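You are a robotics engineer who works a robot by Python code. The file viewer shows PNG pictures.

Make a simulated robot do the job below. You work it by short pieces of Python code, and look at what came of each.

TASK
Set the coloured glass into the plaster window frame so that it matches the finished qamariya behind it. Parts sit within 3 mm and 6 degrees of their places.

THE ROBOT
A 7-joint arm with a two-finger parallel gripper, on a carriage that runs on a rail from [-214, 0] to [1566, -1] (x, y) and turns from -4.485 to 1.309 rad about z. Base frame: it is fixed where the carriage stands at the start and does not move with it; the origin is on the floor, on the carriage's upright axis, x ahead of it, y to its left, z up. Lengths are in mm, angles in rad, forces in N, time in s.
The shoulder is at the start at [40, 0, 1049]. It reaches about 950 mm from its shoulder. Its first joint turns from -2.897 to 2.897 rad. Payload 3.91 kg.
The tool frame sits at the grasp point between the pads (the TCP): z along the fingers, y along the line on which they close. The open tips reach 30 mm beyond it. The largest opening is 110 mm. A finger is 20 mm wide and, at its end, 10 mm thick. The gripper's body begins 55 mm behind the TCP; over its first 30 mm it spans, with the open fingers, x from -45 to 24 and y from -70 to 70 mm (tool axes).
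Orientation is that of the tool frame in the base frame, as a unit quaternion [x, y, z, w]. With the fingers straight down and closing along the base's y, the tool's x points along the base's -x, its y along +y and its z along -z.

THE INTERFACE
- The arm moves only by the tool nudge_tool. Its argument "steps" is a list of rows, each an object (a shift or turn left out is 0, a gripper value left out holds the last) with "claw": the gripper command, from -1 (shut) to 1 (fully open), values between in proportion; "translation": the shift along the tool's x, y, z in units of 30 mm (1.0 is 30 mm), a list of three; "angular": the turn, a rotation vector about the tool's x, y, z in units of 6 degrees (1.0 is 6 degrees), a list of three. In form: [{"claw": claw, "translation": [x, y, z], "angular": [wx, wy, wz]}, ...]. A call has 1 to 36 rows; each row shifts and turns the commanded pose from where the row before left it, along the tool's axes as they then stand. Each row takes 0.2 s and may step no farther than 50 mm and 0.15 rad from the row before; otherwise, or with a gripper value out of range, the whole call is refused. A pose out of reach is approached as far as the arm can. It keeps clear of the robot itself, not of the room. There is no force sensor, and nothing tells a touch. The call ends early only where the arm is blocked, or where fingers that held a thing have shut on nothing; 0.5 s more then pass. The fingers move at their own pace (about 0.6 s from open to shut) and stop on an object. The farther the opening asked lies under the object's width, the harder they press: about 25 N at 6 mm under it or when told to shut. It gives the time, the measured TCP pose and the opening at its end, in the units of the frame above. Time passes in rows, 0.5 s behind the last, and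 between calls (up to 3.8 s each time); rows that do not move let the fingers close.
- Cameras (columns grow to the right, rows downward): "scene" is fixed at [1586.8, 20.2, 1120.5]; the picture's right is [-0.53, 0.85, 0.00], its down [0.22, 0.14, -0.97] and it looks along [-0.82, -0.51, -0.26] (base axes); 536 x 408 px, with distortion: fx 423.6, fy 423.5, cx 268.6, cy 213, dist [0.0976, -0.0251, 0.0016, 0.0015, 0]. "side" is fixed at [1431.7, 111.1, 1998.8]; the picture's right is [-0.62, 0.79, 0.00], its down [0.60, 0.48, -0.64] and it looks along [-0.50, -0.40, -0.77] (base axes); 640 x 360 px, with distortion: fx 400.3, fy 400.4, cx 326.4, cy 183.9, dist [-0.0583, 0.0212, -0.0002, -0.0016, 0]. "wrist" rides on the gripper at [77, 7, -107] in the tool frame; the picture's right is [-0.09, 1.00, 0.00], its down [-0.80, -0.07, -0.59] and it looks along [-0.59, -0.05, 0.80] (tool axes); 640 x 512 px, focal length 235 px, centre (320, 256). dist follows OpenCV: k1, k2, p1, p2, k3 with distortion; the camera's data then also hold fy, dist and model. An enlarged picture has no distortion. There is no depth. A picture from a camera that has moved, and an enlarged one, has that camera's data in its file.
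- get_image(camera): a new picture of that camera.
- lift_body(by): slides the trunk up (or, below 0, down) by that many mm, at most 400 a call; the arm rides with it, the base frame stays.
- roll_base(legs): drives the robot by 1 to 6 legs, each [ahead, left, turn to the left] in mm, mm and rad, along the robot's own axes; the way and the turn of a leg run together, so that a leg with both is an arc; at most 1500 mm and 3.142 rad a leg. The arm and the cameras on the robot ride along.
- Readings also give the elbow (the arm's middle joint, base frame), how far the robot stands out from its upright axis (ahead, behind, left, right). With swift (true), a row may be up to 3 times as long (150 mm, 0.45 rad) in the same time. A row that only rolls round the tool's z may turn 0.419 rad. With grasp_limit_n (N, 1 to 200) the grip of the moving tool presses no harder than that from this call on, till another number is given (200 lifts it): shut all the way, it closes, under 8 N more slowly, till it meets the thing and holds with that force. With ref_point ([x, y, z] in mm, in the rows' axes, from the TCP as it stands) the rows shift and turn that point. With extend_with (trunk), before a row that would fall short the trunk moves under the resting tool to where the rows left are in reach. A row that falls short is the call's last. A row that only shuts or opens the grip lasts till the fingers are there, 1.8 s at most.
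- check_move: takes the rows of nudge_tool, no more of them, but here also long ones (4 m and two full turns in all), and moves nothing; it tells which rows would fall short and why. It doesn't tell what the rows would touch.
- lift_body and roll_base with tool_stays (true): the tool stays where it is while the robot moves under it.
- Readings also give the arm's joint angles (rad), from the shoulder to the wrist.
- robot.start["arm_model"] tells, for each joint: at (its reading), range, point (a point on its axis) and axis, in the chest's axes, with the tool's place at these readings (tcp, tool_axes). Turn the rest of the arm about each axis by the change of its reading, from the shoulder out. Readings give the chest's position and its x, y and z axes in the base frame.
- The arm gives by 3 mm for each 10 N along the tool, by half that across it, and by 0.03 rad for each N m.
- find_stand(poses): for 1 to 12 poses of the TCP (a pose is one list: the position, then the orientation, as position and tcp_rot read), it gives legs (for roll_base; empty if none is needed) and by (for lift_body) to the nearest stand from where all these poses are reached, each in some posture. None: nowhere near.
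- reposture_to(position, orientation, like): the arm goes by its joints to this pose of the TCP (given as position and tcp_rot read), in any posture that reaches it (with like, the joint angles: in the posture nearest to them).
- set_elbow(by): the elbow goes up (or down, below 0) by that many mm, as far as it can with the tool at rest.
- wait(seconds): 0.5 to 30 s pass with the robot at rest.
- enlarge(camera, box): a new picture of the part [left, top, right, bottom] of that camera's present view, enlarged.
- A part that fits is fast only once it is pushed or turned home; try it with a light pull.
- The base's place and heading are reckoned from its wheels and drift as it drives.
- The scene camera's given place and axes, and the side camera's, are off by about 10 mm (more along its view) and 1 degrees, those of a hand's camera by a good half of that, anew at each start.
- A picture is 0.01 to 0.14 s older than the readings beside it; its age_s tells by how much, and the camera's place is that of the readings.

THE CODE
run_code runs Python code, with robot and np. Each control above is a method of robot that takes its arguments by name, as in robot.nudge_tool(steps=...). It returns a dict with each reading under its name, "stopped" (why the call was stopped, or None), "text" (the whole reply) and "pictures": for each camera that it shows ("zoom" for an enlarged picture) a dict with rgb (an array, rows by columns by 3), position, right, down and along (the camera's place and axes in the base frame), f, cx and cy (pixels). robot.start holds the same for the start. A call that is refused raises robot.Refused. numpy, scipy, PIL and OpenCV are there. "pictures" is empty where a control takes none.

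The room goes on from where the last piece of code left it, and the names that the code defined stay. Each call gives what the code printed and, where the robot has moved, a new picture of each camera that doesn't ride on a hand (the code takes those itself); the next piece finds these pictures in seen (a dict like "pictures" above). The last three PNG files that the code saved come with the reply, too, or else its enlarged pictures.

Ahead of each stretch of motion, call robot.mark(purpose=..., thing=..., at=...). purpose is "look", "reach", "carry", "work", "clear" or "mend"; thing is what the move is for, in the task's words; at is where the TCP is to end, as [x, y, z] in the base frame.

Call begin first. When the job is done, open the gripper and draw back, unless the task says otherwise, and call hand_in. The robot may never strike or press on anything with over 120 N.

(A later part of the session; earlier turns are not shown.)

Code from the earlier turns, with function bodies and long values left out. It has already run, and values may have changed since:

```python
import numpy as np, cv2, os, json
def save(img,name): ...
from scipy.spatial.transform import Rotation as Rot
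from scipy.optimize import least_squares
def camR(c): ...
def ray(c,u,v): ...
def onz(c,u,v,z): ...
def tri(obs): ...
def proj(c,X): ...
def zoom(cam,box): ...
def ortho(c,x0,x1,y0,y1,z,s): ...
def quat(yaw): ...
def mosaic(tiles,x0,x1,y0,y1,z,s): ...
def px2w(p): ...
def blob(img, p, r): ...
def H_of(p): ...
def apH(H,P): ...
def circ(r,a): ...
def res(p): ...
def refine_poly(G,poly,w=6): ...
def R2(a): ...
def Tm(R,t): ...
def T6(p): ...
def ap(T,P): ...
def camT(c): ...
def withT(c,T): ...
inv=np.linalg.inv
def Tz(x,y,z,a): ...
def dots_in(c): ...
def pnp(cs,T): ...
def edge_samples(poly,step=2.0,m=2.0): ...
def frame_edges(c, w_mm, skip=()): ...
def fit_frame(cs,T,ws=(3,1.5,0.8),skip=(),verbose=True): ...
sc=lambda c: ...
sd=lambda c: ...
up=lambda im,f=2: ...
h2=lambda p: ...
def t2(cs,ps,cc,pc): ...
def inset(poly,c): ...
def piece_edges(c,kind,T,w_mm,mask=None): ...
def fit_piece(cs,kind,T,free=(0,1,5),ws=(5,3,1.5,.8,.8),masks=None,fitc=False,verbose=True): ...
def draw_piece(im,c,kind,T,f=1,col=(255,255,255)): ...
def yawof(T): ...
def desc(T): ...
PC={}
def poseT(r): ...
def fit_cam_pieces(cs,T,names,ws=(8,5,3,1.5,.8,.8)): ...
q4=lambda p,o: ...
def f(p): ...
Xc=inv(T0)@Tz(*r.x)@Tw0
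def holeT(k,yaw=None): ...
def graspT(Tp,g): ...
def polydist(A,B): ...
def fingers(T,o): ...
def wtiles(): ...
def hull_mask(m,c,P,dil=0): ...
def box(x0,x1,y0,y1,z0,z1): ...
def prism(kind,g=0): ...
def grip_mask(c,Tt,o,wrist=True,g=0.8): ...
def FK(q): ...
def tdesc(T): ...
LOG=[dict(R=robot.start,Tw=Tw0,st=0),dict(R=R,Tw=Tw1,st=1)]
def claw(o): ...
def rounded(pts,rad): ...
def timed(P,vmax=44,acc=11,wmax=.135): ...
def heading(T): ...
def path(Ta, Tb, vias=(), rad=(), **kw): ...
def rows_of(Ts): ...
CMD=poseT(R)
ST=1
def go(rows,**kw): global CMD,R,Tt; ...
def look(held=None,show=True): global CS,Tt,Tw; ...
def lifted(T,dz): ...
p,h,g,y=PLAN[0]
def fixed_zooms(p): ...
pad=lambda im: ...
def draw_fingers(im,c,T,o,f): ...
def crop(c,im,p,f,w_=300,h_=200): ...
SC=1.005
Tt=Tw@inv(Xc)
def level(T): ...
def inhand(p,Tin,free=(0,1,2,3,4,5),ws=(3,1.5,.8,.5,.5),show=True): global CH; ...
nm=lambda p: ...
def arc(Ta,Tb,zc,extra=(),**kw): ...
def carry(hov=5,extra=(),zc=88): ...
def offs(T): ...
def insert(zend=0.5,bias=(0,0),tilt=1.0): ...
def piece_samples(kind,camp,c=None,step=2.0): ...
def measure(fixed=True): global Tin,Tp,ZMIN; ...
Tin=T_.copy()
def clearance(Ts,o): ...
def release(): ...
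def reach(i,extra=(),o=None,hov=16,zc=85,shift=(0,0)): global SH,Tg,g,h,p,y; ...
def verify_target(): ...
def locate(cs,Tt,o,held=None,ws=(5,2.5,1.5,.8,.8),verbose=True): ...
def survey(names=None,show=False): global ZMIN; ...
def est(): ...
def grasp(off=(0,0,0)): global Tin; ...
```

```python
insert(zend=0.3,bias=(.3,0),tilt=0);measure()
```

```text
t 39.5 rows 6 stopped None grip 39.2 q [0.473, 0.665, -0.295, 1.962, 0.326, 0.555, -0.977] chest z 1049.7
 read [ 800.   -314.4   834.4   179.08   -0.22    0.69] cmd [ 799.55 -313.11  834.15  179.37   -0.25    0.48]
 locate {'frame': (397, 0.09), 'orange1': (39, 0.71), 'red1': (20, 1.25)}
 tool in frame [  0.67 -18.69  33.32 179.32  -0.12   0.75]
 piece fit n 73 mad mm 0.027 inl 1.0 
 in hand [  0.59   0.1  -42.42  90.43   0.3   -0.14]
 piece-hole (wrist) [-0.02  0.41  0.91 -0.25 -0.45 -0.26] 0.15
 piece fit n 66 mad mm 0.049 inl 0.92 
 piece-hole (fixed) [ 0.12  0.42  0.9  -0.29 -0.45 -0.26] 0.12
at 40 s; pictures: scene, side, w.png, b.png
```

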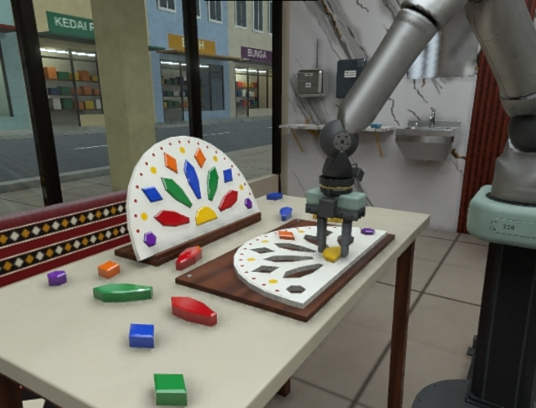

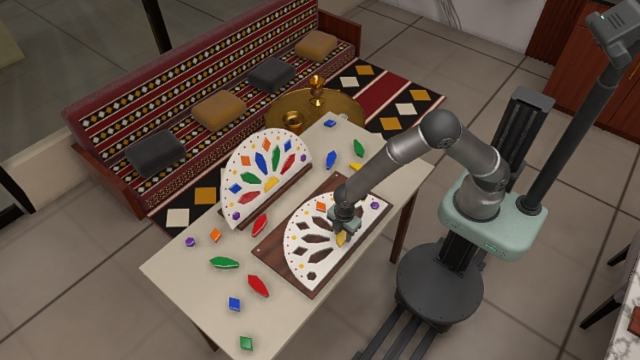

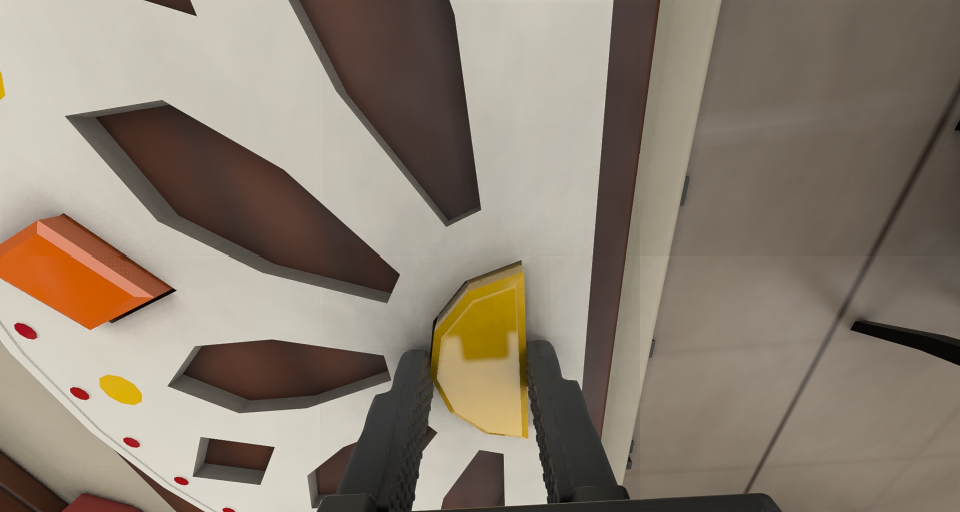

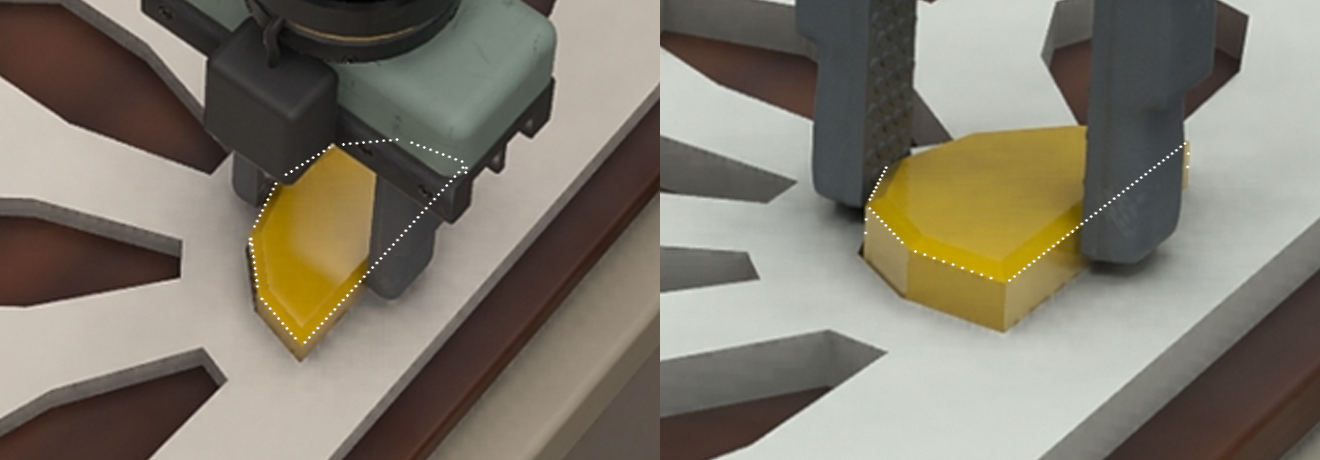

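```python
for ex in (0,3,6,12,20):
    Tg_=graspT(PC['green1'],180+ex);Ts=arc(est(),Tg_,85)
    print(ex,robot.check_move(steps=rows_of(Ts))['text'])
```

```text
0 every row is in reach
3 every row is in reach
6 every row is in reach
12 every row is in reach
20 every row is in reach
at 40 s; pictures: scene, side
```

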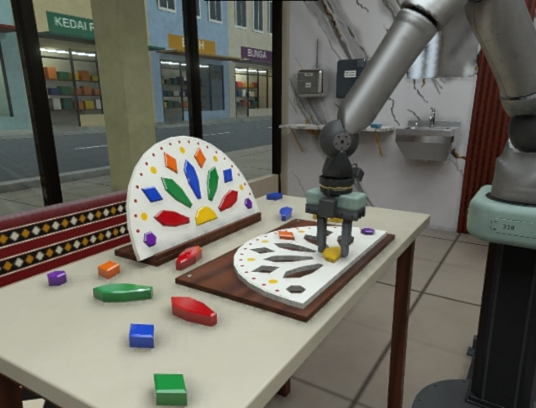

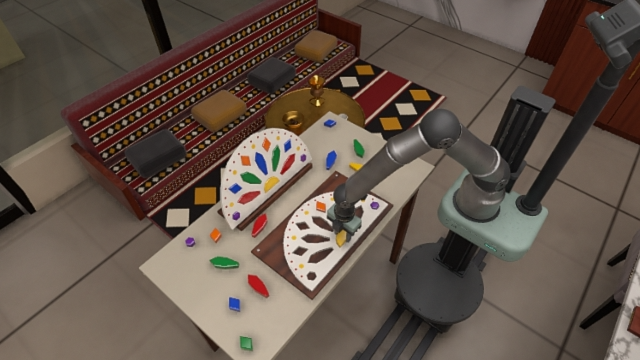

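```python
release();reach(3,zc=80);survey(['halfY'])
```

```text
t 40.1 rows 1 stopped None grip 46.6 q [0.473, 0.665, -0.295, 1.962, 0.328, 0.555, -0.977] chest z 1049.7
 read [ 800.1  -314.5   834.3   179.08   -0.22    0.69] cmd [ 799.55 -313.11  834.15  179.37   -0.25    0.48]
clear of model 146.5
t 44.1 rows 18 stopped None grip 53.2 q [1.583, 0.733, -0.073, 1.768, 0.089, 0.646, -2.676] chest z 1050.3
 read [ 405.5  -527.    836.3  -124.97    0.3     0.16] cmd [ 405.1  -525.59  836.82 -124.94    0.15   -0.26]
 locate {'green1': (114, 0.17), 'blueP': (155, 0.24), 'yellowP': (77, 0.51)}
 tool in frame [-391.9  -229.59   34.36 -124.73    0.29    0.21]
 target [-391.9  -229.87   20.   -124.98    0.      0.  ]
 piece fit n 117 mad mm 0.039 inl 0.98 
 target piece shift [-0.04 -0.02  0.   -0.    0.    0.  ]
 piece fit n 167 mad mm 0.047 inl 0.92 
   halfY from hole [ 0.23  0.44 -0.15 -0.31  0.09  0.07]
at 44 s; pictures: scene, side, w.png, a.png
```

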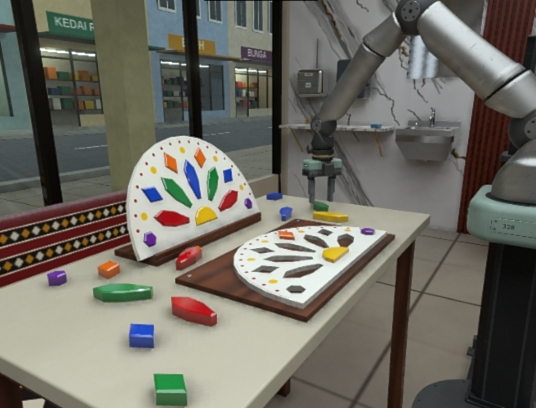

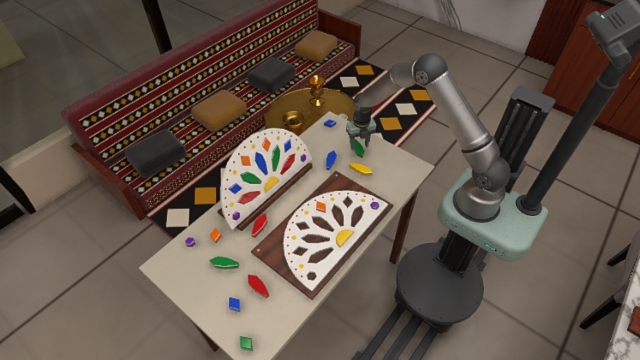

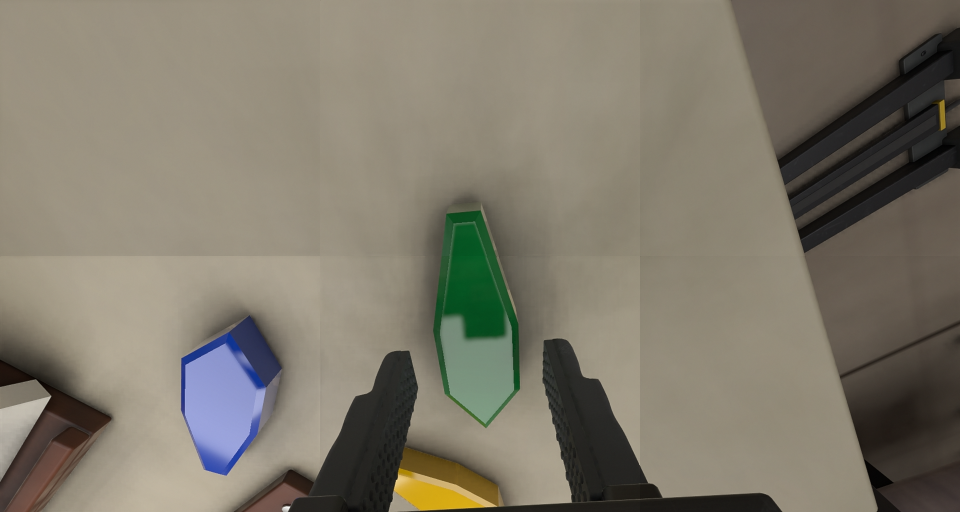

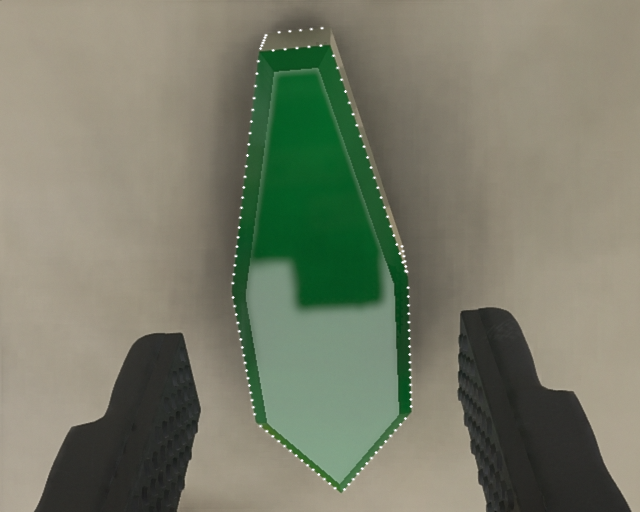

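```python
grasp();carry(hov=4);measure()
```

```text
t 46.3 rows 5 stopped None grip 35.1 q [1.557, 0.761, -0.103, 1.765, 0.117, 0.625, -2.691] chest z 1049.7
 read [ 405.   -527.5   822.7  -124.97    0.     -0.26] cmd [ 404.97 -525.83  822.39 -125.19   -0.15   -0.47]
 locate {'blueP': (157, 0.29), 'yellowP': (30, 0.58)}
 tool in frame [-392.09 -230.41   20.99 -124.76    0.08   -0.19]
 piece fit n 86 mad mm 0.062 inl 0.98 
 in hand [ -0.21   0.18 -42.99 179.85   0.08  -0.19]
t 50.8 rows 21 stopped None grip 35.1 q [0.405, 0.88, -0.501, 1.552, 0.517, 0.846, -0.161] chest z 1047.8
 read [ 871.1  -395.7   845.4   125.74    0.1    -0.05] cmd [ 869.19 -392.64  845.52  125.72   -0.12    0.12]
 locate {'frame': (421, 0.15), 'halfY': (41, 1.29), 'orange1': (64, 0.77), 'red2': (47, 0.37)}
 tool in frame [ 70.31 -99.35  44.47 125.96   0.1    0.06]
 piece fit n 92 mad mm 0.065 inl 0.99 
 in hand [ -0.15   0.14 -42.99 179.88   0.08  -0.19]
 piece-hole (wrist) [ 1.52 -4.98 11.48 -0.16 -0.02 -0.25] -4.09
 piece fit n 128 mad mm 0.043 inl 0.97 
 piece-hole (fixed) [ 1.66 -4.94 11.67 -0.19 -0.02 -0.25] -4.1
at 51 s; pictures: scene, side, a.png, w.png, b.png
```

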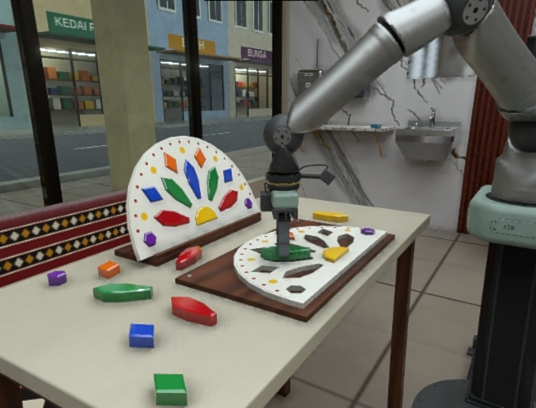

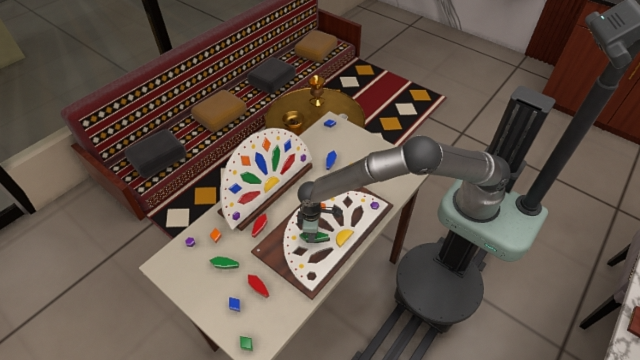

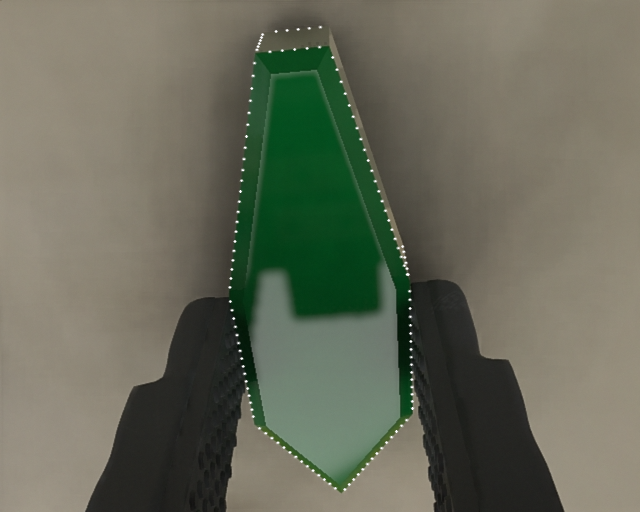

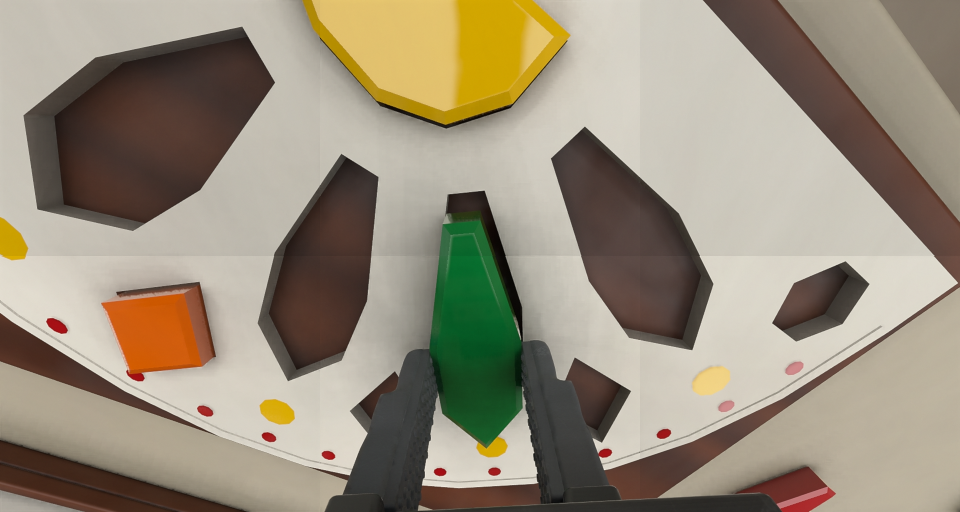

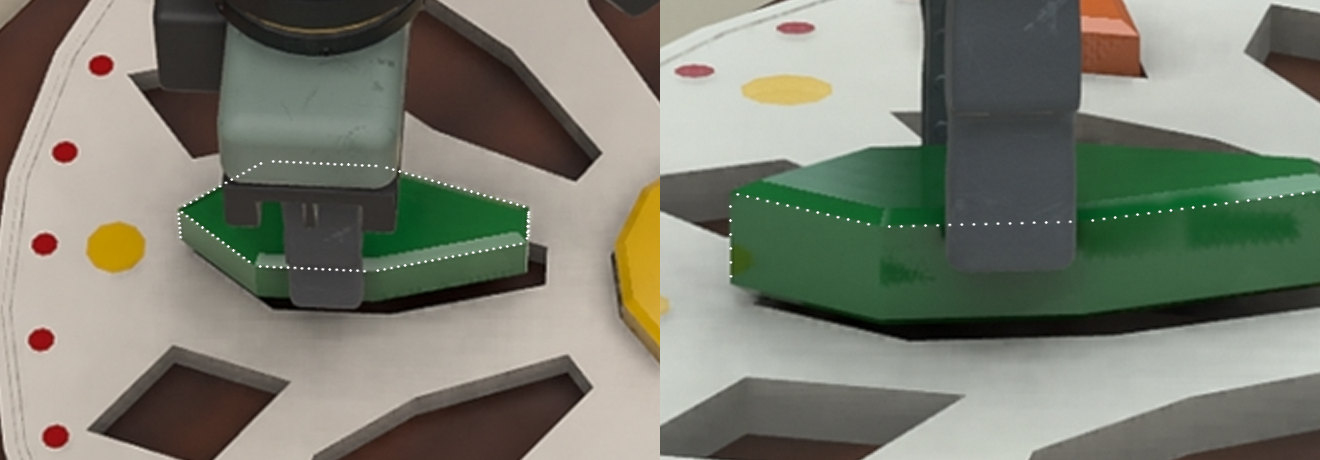

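```python
def scaled(C): C=C.copy();C[:3,3]/=SC;return C
def fitG(verbose=True):
    global GG
    Ls=[L for L in LOG if L['st']==ST and 'CMD' in L];Ls=[L for i,L in enumerate(Ls) if i==len(Ls)-1 or L['R'] is not Ls[i+1]['R']]
    G0=Ls[-1]['Tw']@inv(Xc)@inv(scaled(Ls[-1]['CMD']))
    def e(p):
        out=[]
        for L in Ls:
            A_=L['Tw']@inv(Xc);C=T6(p)@G0@scaled(L['CMD']);out.append(np.r_[A_[:3,3]-C[:3,3],Rot.from_matrix(A_[:3,:3]@C[:3,:3].T).as_rotvec(degrees=True)])
        return np.array(out)
    r=least_squares(lambda p:(e(p)*[1,1,1,4,4,4]).ravel(),np.zeros(6));GG=T6(r.x)@G0
    if verbose:
        for L,v in zip(Ls,e(r.x)): print(L['R']['clock'],(L['Tw']@inv(Xc))[:3,3].round(0),v)
    return e(r.x)[-1]
fitG();print(desc(GG))
```

```text
5.5 [-488. -139.   42.] [ 1.27  2.39  1.17 -0.09  0.37 -0.11]
7.5 [-465. -197.   19.] [0.68 0.59 0.11 0.25 0.21 0.05]
12.2 [ -52. -160.   48.] [-0.21  0.11  0.36 -0.25 -0.08  0.3 ]
13.5 [ -51. -159.   36.] [ 0.74 -0.08  0.   -0.17 -0.1   0.11]
14.6 [ -52. -160.   31.] [ 0.18 -1.18  0.21 -0.18 -0.12 -0.14]
18.7 [-341. -380.   36.] [-0.32  0.23 -0.55 -0.02  0.03  0.03]
20.6 [-340. -381.   19.] [ 0.14 -0.02 -1.41  0.08  0.12  0.26]
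24.5 [-180.  -10.   47.] [-0.92 -1.42  0.18 -0.13  0.09  0.23]
25.4 [-182.   -7.   43.] [-1.69 -0.55 -0.34  0.15  0.14 -0.22]
26.7 [-181.   -8.   31.] [-0.56 -0.77 -0.37  0.17  0.13  0.11]
30.1 [-346.  -35.   35.] [-0.58  0.03 -0.86 -0.06 -0.09  0.2 ]
32.2 [-346.  -37.   21.] [-0.98 -0.32  0.21  0.25 -0.03 -0.06]
37.9 [  2. -19.  47.] [ 0.82 -0.04  0.02 -0.21  0.05  0.13]
39.5 [  1. -19.  33.] [ 0.48  0.3   0.63 -0.19  0.02 -0.12]
44.1 [-392. -230.   34.] [ 0.15  1.3  -0.26 -0.07 -0.32  0.14]
46.3 [-392. -230.   21.] [ 0.04  0.74  0.73  0.1  -0.22  0.36]
50.8 [ 70. -99.  44.] [ 0.76 -1.33  0.18 -0.06 -0.02  0.17]
[-793.6   290.44 -799.8     0.07   -0.15   -0.08]
at 51 s; pictures: none, as the robot has not moved
```

```python
def est():
    fitG(False);return GG@scaled(CMD)
def align(z,bias=(0,0),n=2):
    H=lifted(holeT(h,y),z);H[:2,3]+=bias
    dyaw=yawof(H)-yawof(Tp);Tn=Tm(Rot.from_rotvec([0,0,dyaw]).as_matrix()@Tp[:3,:3],H[:3,3])
    D=inv(Tt)@Tn@inv(Tin);v=np.r_[D[:3,3],Rot.from_matrix(D[:3,:3]).as_rotvec()]
    go(rows_of([Tt@T6(v*u) for u in np.linspace(0,1,n+1)]))
align(11.0,bias=(0.1,-.5));measure()
```

```text
t 51.6 rows 2 stopped None grip 35.1 q [0.398, 0.869, -0.501, 1.573, 0.517, 0.834, -0.162] chest z 1047.8
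 read [ 869.3  -390.9   846.3   125.9     0.1    -0.05] cmd [ 867.78 -388.13  845.05  125.88   -0.12    0.12]
 locate {'frame': (381, 0.14), 'halfY': (50, 0.97), 'orange1': (64, 0.7), 'red2': (43, 0.49)}
 tool in frame [ 68.32 -94.12  44.57 126.01   0.13   0.05]
 piece fit n 96 mad mm 0.02 inl 0.99 
 in hand [  0.06   0.14 -42.59 179.85   0.35  -0.15]
 piece-hole (wrist) [-0.57  0.4  11.98 -0.14  0.22 -0.2 ] 0.08
 piece fit n 223 mad mm 0.075 inl 0.99 
 piece-hole (fixed) [-0.16  0.41 11.89 -0.35  0.22 -0.2 ] 0.2
at 52 s; pictures: scene, side, w.png, b.png
```

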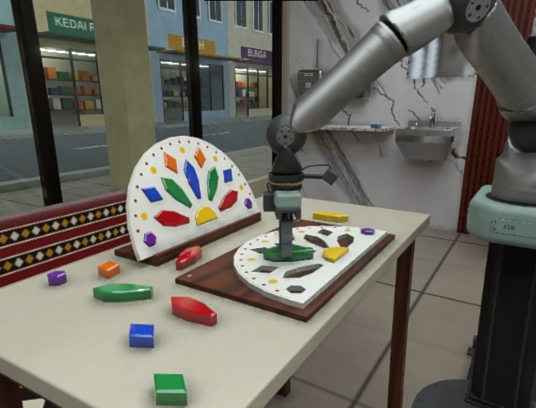

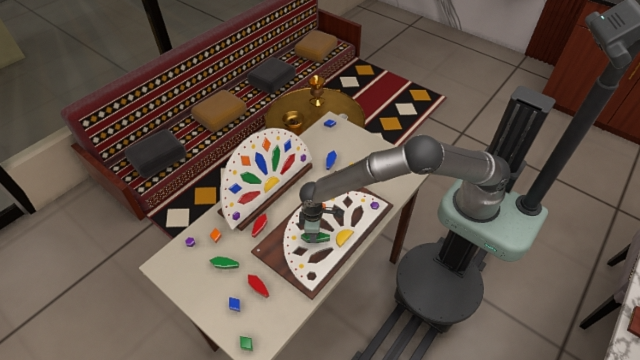

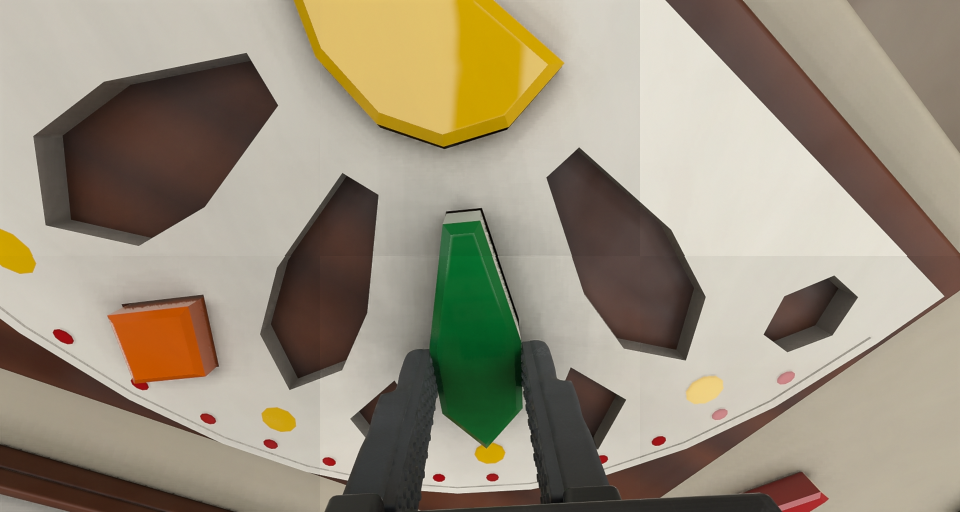

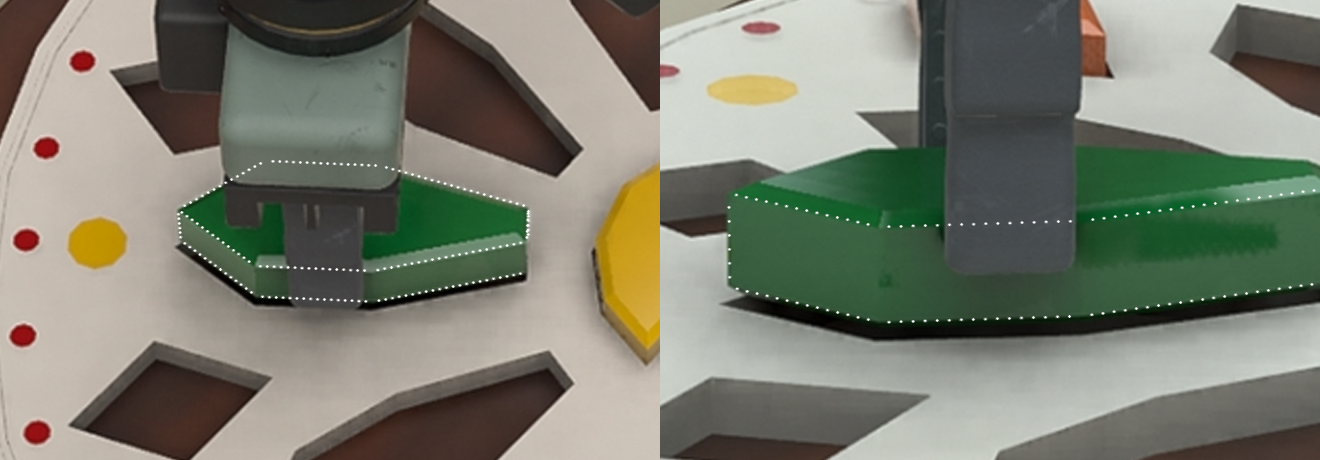

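```python
insert(zend=0.0,bias=(-.5,.4),tilt=0);measure()
```

```text
t 52.7 rows 5 stopped None grip 35.1 q [0.405, 0.887, -0.489, 1.574, 0.525, 0.813, -0.168] chest z 1047.8
 read [ 868.8  -388.9   834.4   125.9     0.26   -0.  ] cmd [ 867.8  -388.1   833.01  126.02   -0.12    0.12]
 locate {'frame': (366, 0.18), 'halfY': (47, 0.82), 'orange1': (64, 0.9), 'red2': (19, 0.56)}
 tool in frame [ 67.82 -94.08  32.88 126.     0.19   0.09]
 piece fit n 82 mad mm 0.032 inl 0.88 
 in hand [  0.05   0.13 -42.59 179.81   0.35  -0.15]
 piece-hole (wrist) [-1.06  0.38  0.29 -0.19  0.17 -0.24] -0.2
 piece fit n 108 mad mm 0.043 inl 0.98 
 piece-hole (fixed) [-0.53  0.73  1.11 -0.33  0.17 -0.24] -0.18
at 53 s; pictures: scene, side, w.png, b.png
```

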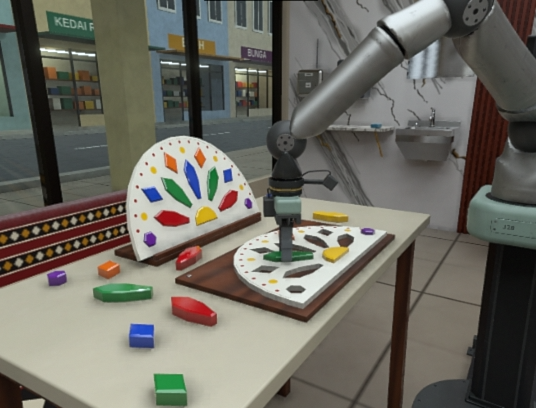

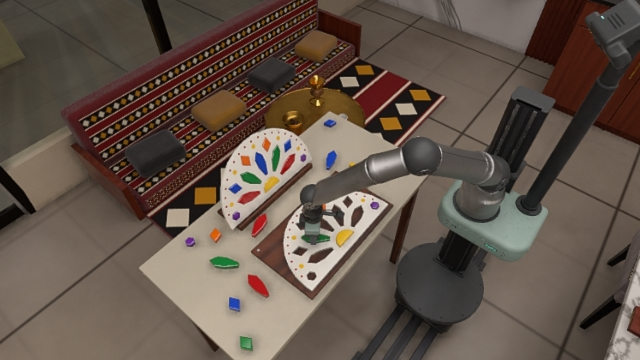

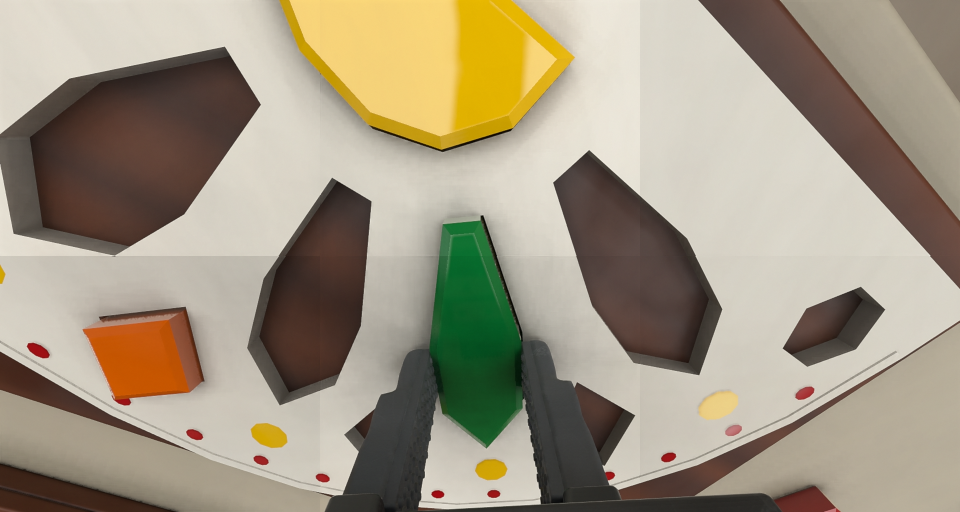

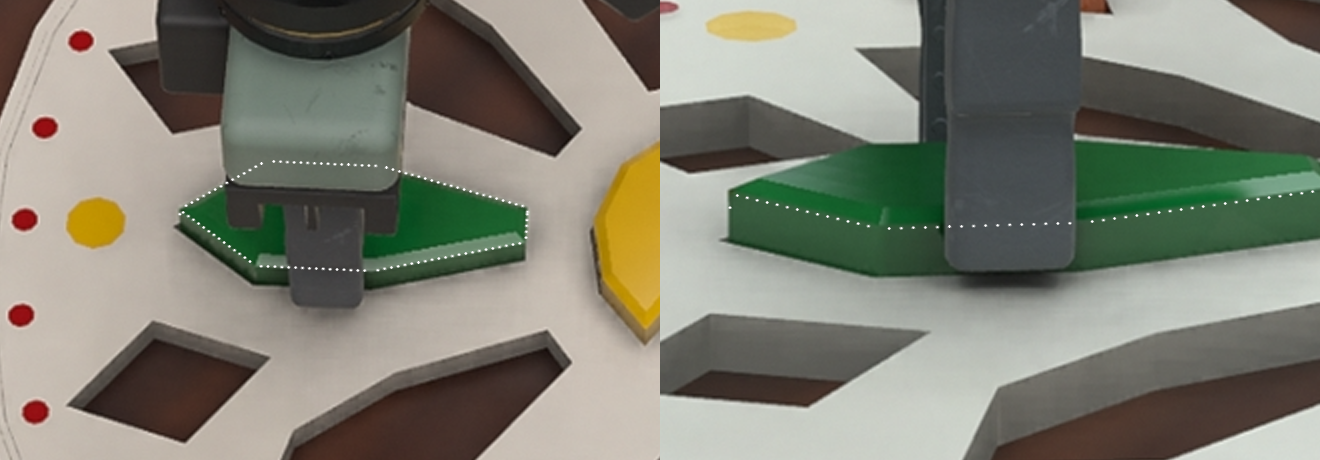

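```python
release();reach(4,zc=80,extra=[(-300,-290,80,.7)]);survey(['green1'])
```

```text
t 53.3 rows 1 stopped None grip 42.6 q [0.407, 0.888, -0.489, 1.574, 0.527, 0.812, -0.169] chest z 1047.8
 read [ 868.6  -389.6   833.5   125.84    0.      0.  ] cmd [ 867.8  -388.1   833.01  126.02   -0.12    0.12]
clear of model 66.6
t 57.9 rows 21 stopped None grip 50.5 q [1.599, 1.304, -0.325, 0.593, 0.326, 1.278, -1.644] chest z 1048.2
 read [ 354.4  -725.3   838.9   171.62    0.1    -0.24] cmd [ 352.46 -723.71  838.02  171.57   -0.18   -0.06]
 locate {'blue1': (81, 0.18), 'yellowP': (53, 0.36), 'blueP': (52, 0.35)}
 tool in frame [-443.13 -427.03   36.57  171.81    0.03   -0.19]
 target [-444.24 -428.11   20.    171.64    0.      0.  ]
 piece fit n 76 mad mm 0.03 inl 1.0 
 target piece shift [0.06 0.08 0.   0.26 0.   0.  ]
 piece fit n 174 mad mm 0.03 inl 0.99 
   green1 from hole [-0.91  0.33  0.04 -0.11 -0.07 -0.08]
at 58 s; pictures: scene, side, w.png, a.png
```

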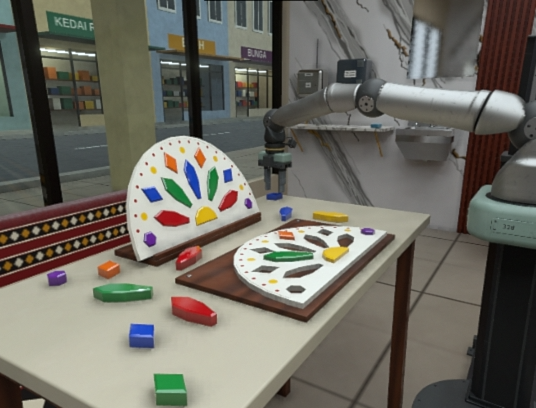

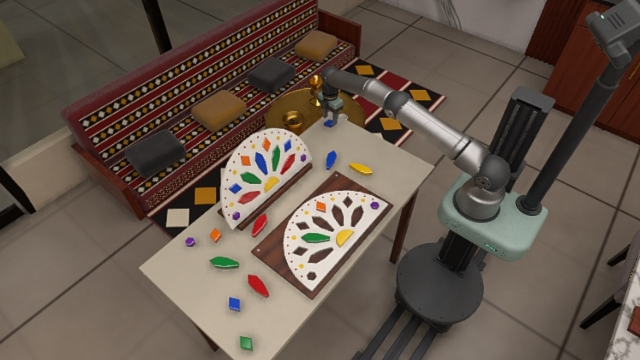

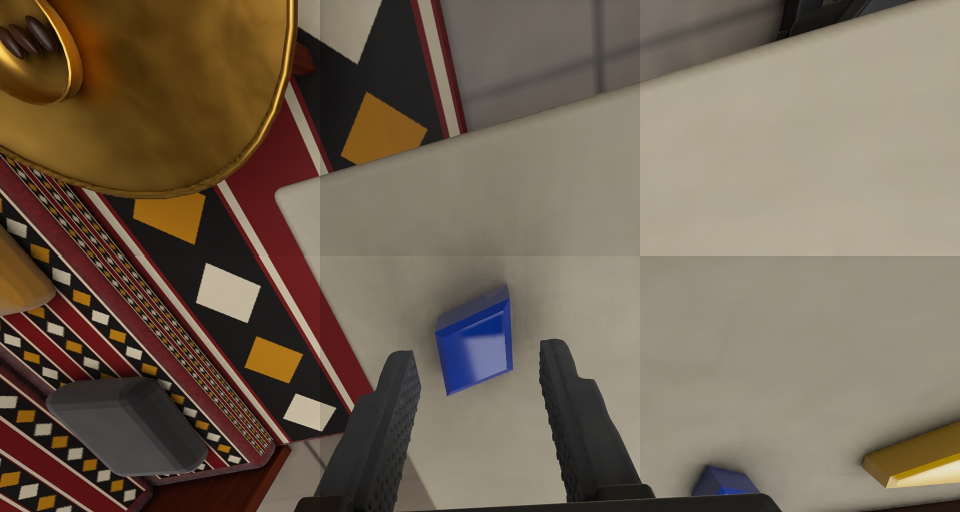

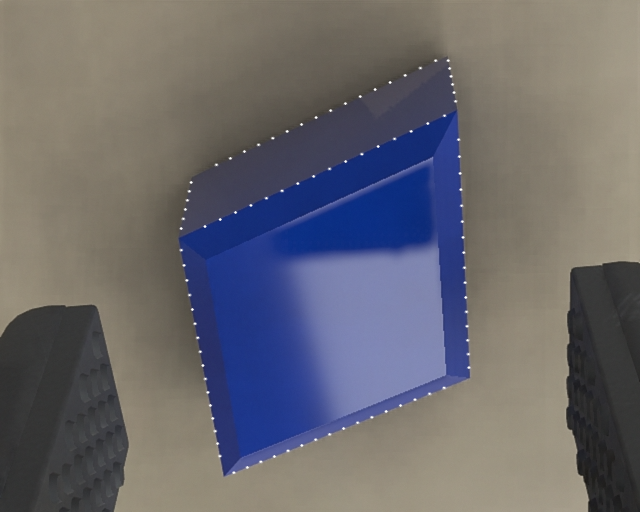

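```python
grasp(off=(-.5,-.5,-.3));carry(hov=4);measure()
```

```text
t 60.0 rows 5 stopped None grip 32.3 q [1.606, 1.337, -0.321, 0.571, 0.326, 1.265, -1.642] chest z 1048.2
 read [ 352.2  -725.3   822.6   171.62    0.1    -0.24] cmd [ 351.83 -724.22  821.6   171.57   -0.18   -0.06]
 locate {'yellowP': (36, 0.28), 'blueP': (16, 0.37)}
 tool in frame [-442.38 -425.84   19.19  171.83    0.04   -0.18]
 piece fit n 43 mad mm 0.062 inl 0.95 
 in hand [  0.11   0.38 -41.19 144.85  -0.07  -0.17]
t 64.6 rows 20 stopped None grip 31.8 q [0.49, 0.705, -0.698, 2.042, 0.744, 0.661, 0.211] chest z 1047.7
 read [ 663.3  -396.1   848.3    71.04    0.16   -0.03] cmd [ 663.56 -392.83  846.82   71.08    0.02    0.01]
 locate {'purple1': (42, 0.72), 'frame': (362, 0.09), 'yellowP': (89, 0.49), 'red1': (19, 1.48), 'orange1': (64, 0.95)}
 tool in frame [-135.88  -99.85   45.51   71.17    0.21    0.03]
 piece fit n 65 mad mm 0.013 inl 1.0 
 in hand [ -0.69   0.05 -42.55 145.39  -0.06   0.01]
 piece-hole (wrist) [-1.11 -2.46 12.96  0.57 -0.25  0.1 ] -1.91
 piece fit n 105 mad mm 0.051 inl 0.94 
 piece-hole (fixed) [-1.35 -2.68 12.58  0.58 -0.25  0.1 ] -2.13
at 65 s; pictures: scene, side, a.png, w.png, b.png
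```

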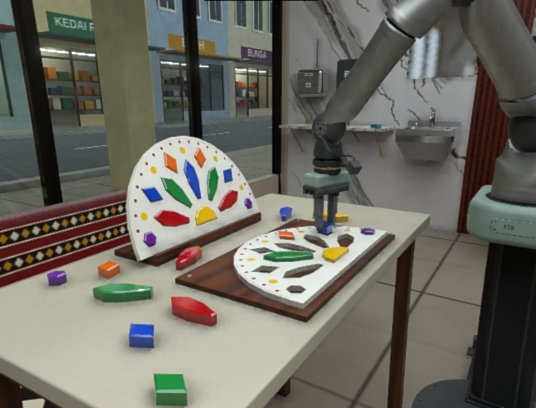

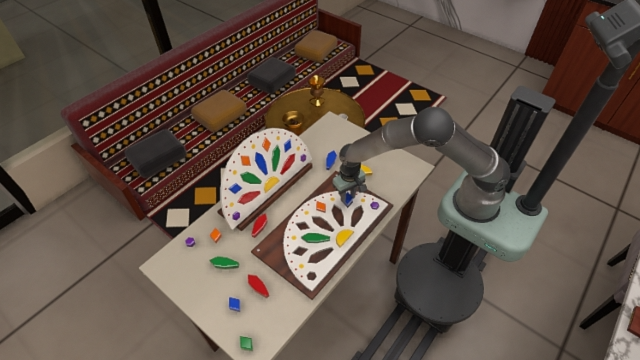

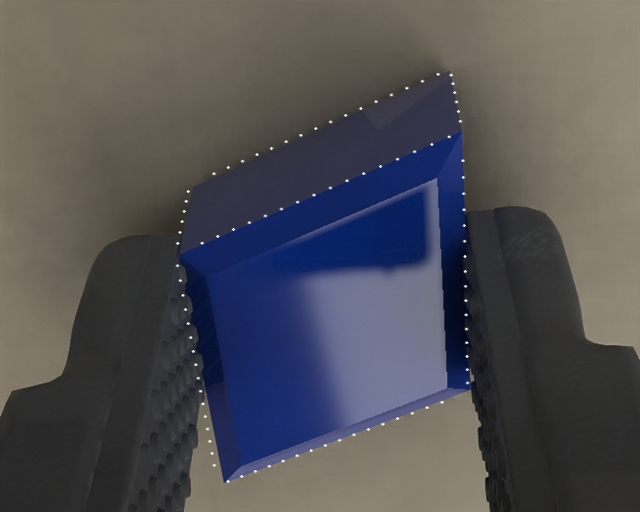

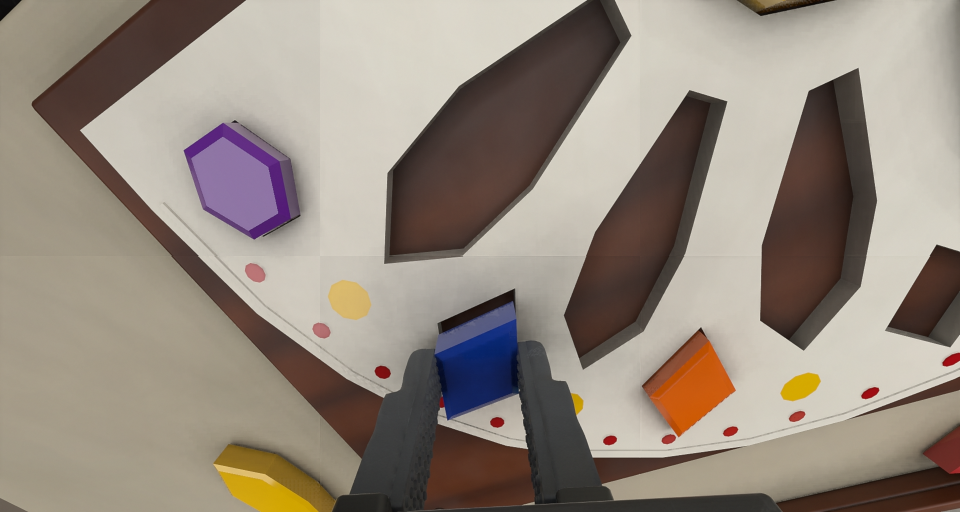

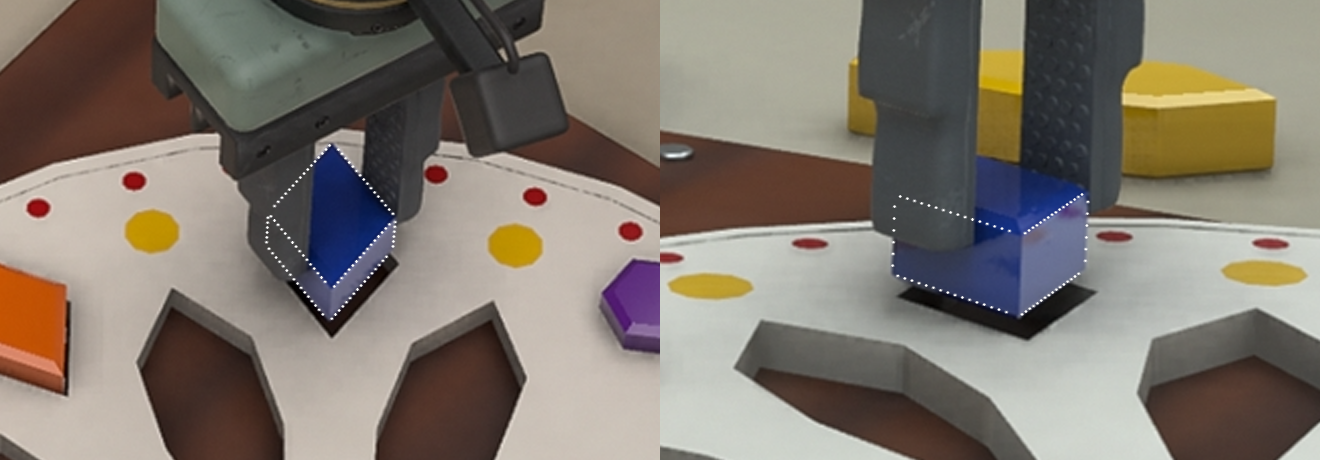

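```python
LOG[:]=[L for L in LOG if abs(L['R']['clock']-60.0)>.05]
insert(zend=0.0,bias=(-.3,-.7),tilt=0);measure()
```

```text
t 66.1 rows 6 stopped None grip 31.8 q [0.506, 0.726, -0.672, 2.046, 0.771, 0.635, 0.201] chest z 1047.7
 read [ 665.6  -392.6   834.6    70.46   -0.09   -0.07] cmd [ 664.4  -391.03  833.8    70.51    0.02    0.01]
 locate {'purple1': (39, 0.76), 'frame': (328, 0.11), 'yellowP': (69, 0.64), 'red1': (6, 1.73), 'orange1': (48, 1.06)}
 tool in frame [-134.95  -97.51   32.82   70.63    0.13    0.03]
 piece fit n 40 mad mm 0.032 inl 1.0 
 in hand [ -0.61  -0.14 -42.55 145.19  -0.06   0.01]
 piece-hole (wrist) [ 0.05 -0.05  0.27 -0.17 -0.18  0.06] 0.61
 piece fit n 39 mad mm 0.038 inl 1.0 
 piece-hole (fixed) [-0.1  -0.18  0.48 -0.03 -0.18  0.06] 0.58
at 66 s; pictures: scene, side, w.png, b.png
```

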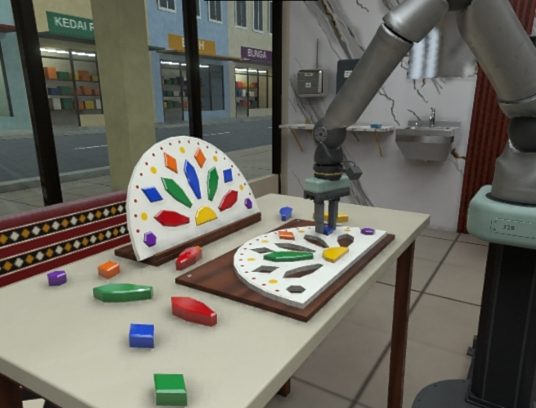

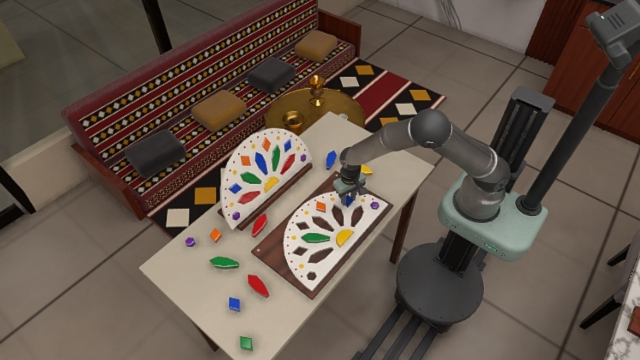

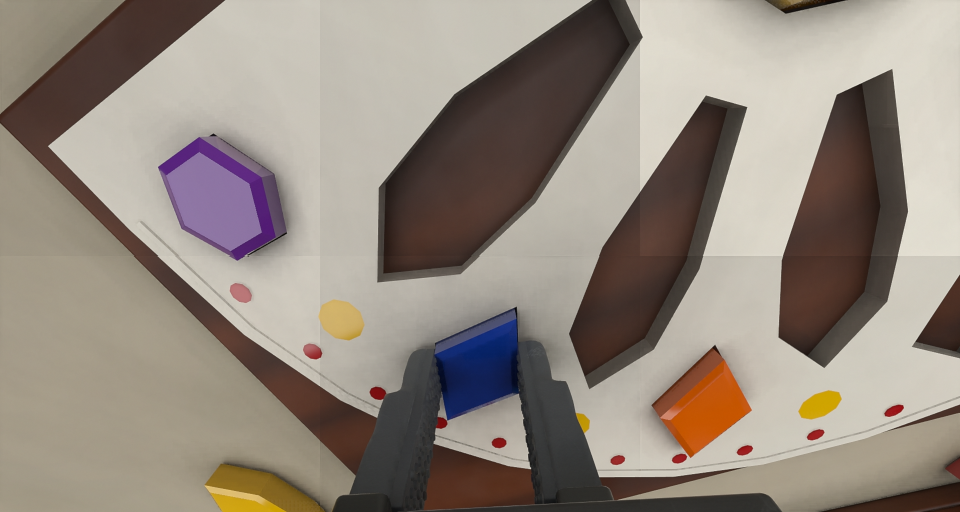

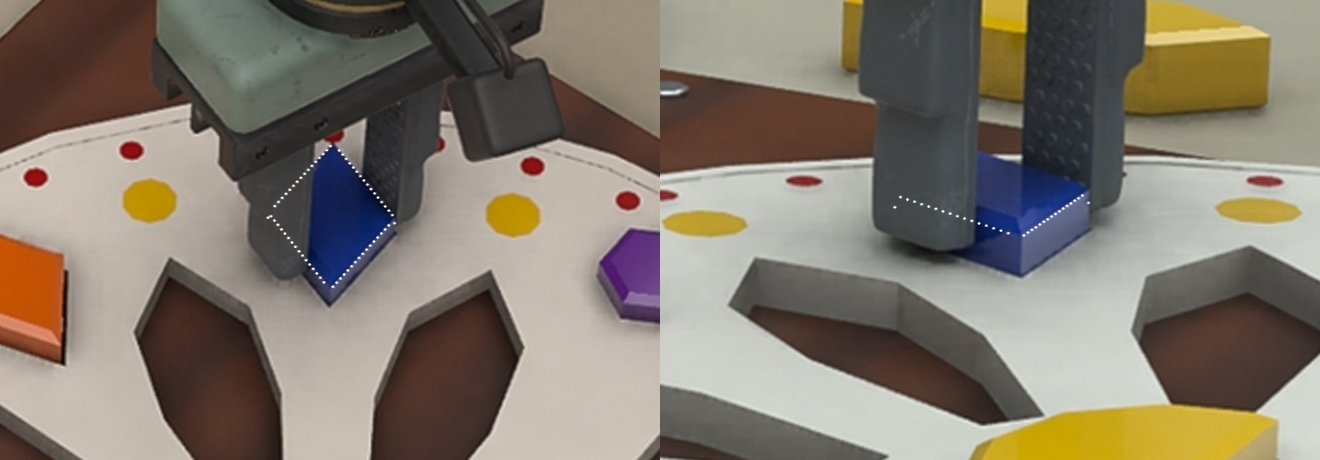

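```python
release();reach(5,zc=75);survey(['blue1'])
```

```text
t 66.6 rows 1 stopped None grip 38.8 q [0.508, 0.728, -0.67, 2.046, 0.773, 0.634, 0.199] chest z 1047.7
 read [ 664.8  -393.3   833.1    70.46    0.07   -0.09] cmd [ 664.4  -391.03  833.8    70.51    0.02    0.01]
clear of model 36.7
t 69.9 rows 14 stopped None grip 54.0 q [0.909, 1.044, -0.843, 1.513, 0.871, 0.995, 0.737] chest z 1048.0
 read [ 519.7  -585.5   838.     22.85    0.18    0.27] cmd [ 519.83 -583.96  837.65   22.92    0.11    0.14]
 locate {'blueP': (120, 0.11), 'yellowP': (150, 0.34)}
 tool in frame [-279.11 -288.89   36.07   23.11    0.23    0.31]
 target [-277.86 -288.93   20.     22.98    0.      0.  ]
 piece fit n 121 mad mm 0.021 inl 0.98 
 target piece shift [ 0.01 -0.01  0.    0.06  0.    0.  ]
 piece fit n 104 mad mm 0.025 inl 0.97 
   blue1 from hole [-0.23 -0.34 -0.04  0.04  0.2   0.05]
at 70 s; pictures: scene, side, w.png, a.png
```

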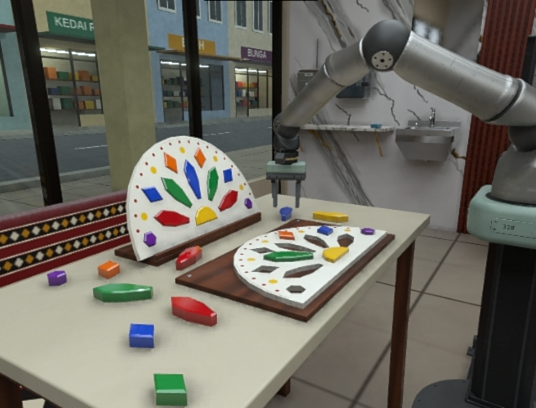

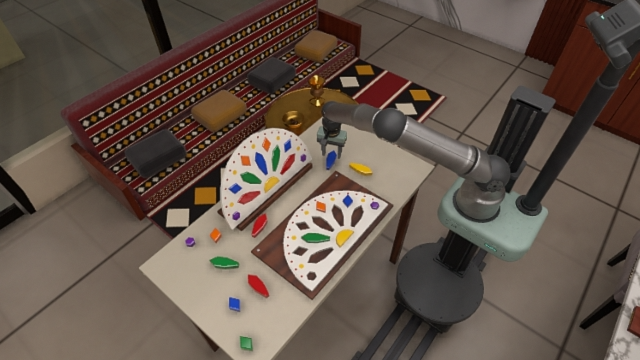

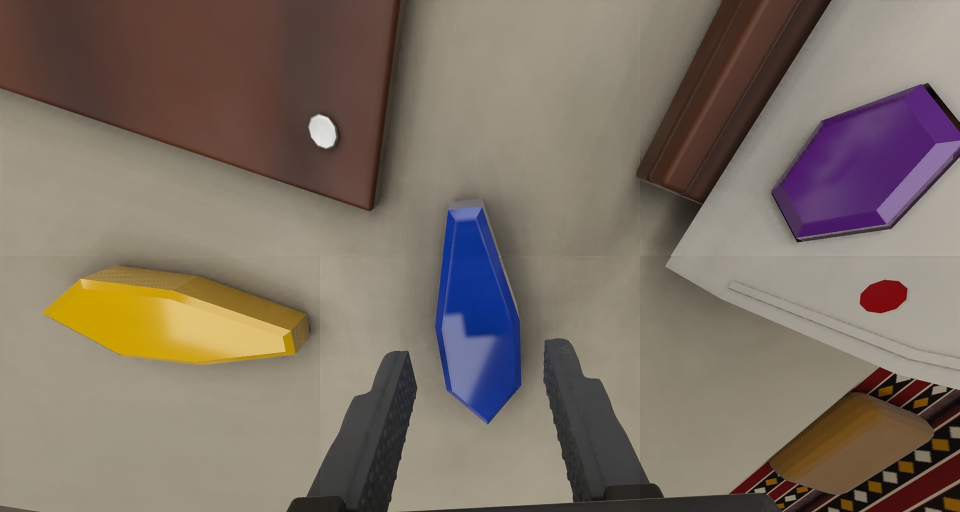

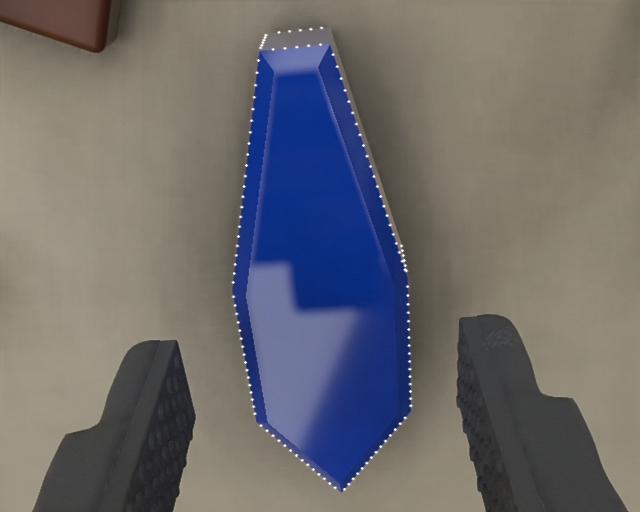

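```python
grasp(off=(.5,0,-.3));carry(hov=4);measure();print(fitG(False))
```

```text
t 71.6 rows 5 stopped None grip 35.8 q [0.918, 1.065, -0.826, 1.511, 0.885, 0.972, 0.731] chest z 1048.0
 read [ 520.7  -584.6   822.3    22.85    0.16    0.38] cmd [ 520.35 -583.94  821.27   22.92    0.1     0.13]
 locate {'yellowP': (150, 0.32)}
 tool in frame [-277.51 -288.55   20.82   23.35    0.23    0.31]
 piece fit n 96 mad mm 0.052 inl 1.0 
 in hand [  0.18   0.04 -42.82 179.95   0.23   0.31]
t 75.2 rows 16 stopped None grip 35.3 q [0.403, 0.85, -0.635, 1.7, 0.651, 0.813, 0.227] chest z 1050.4
 read [ 799.4  -413.8   848.2    90.      0.16    0.32] cmd [ 799.64 -411.56  848.05   89.98    0.16    0.45]
 locate {'frame': (375, 0.14), 'halfY': (41, 1.66), 'green1': (103, 0.3), 'yellowP': (60, 1.01), 'blue1': (64, 0.36), 'orange1': (5, 0.5), 'red1': (31, 1.1), 'green2': (41, 0.35)}
 tool in frame [  -0.53 -118.43   46.36   90.26    0.27    0.27]
 piece fit n 97 mad mm 0.02 inl 0.98 
 in hand [  0.38  -0.09 -42.53 179.91   0.39   0.73]
 piece-hole (wrist) [-0.64 -1.25 13.83  0.17  0.11  0.46] -0.51
 piece fit n 197 mad mm 0.085 inl 0.98 
 piece-hole (fixed) [-0.69 -1.21 13.95  0.26  0.11  0.46] -0.51
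[-0.78 -1.36 -0.43 -0.04 -0.04  0.21]
at 75 s; pictures: scene, side, a.png, w.png, b.png
```

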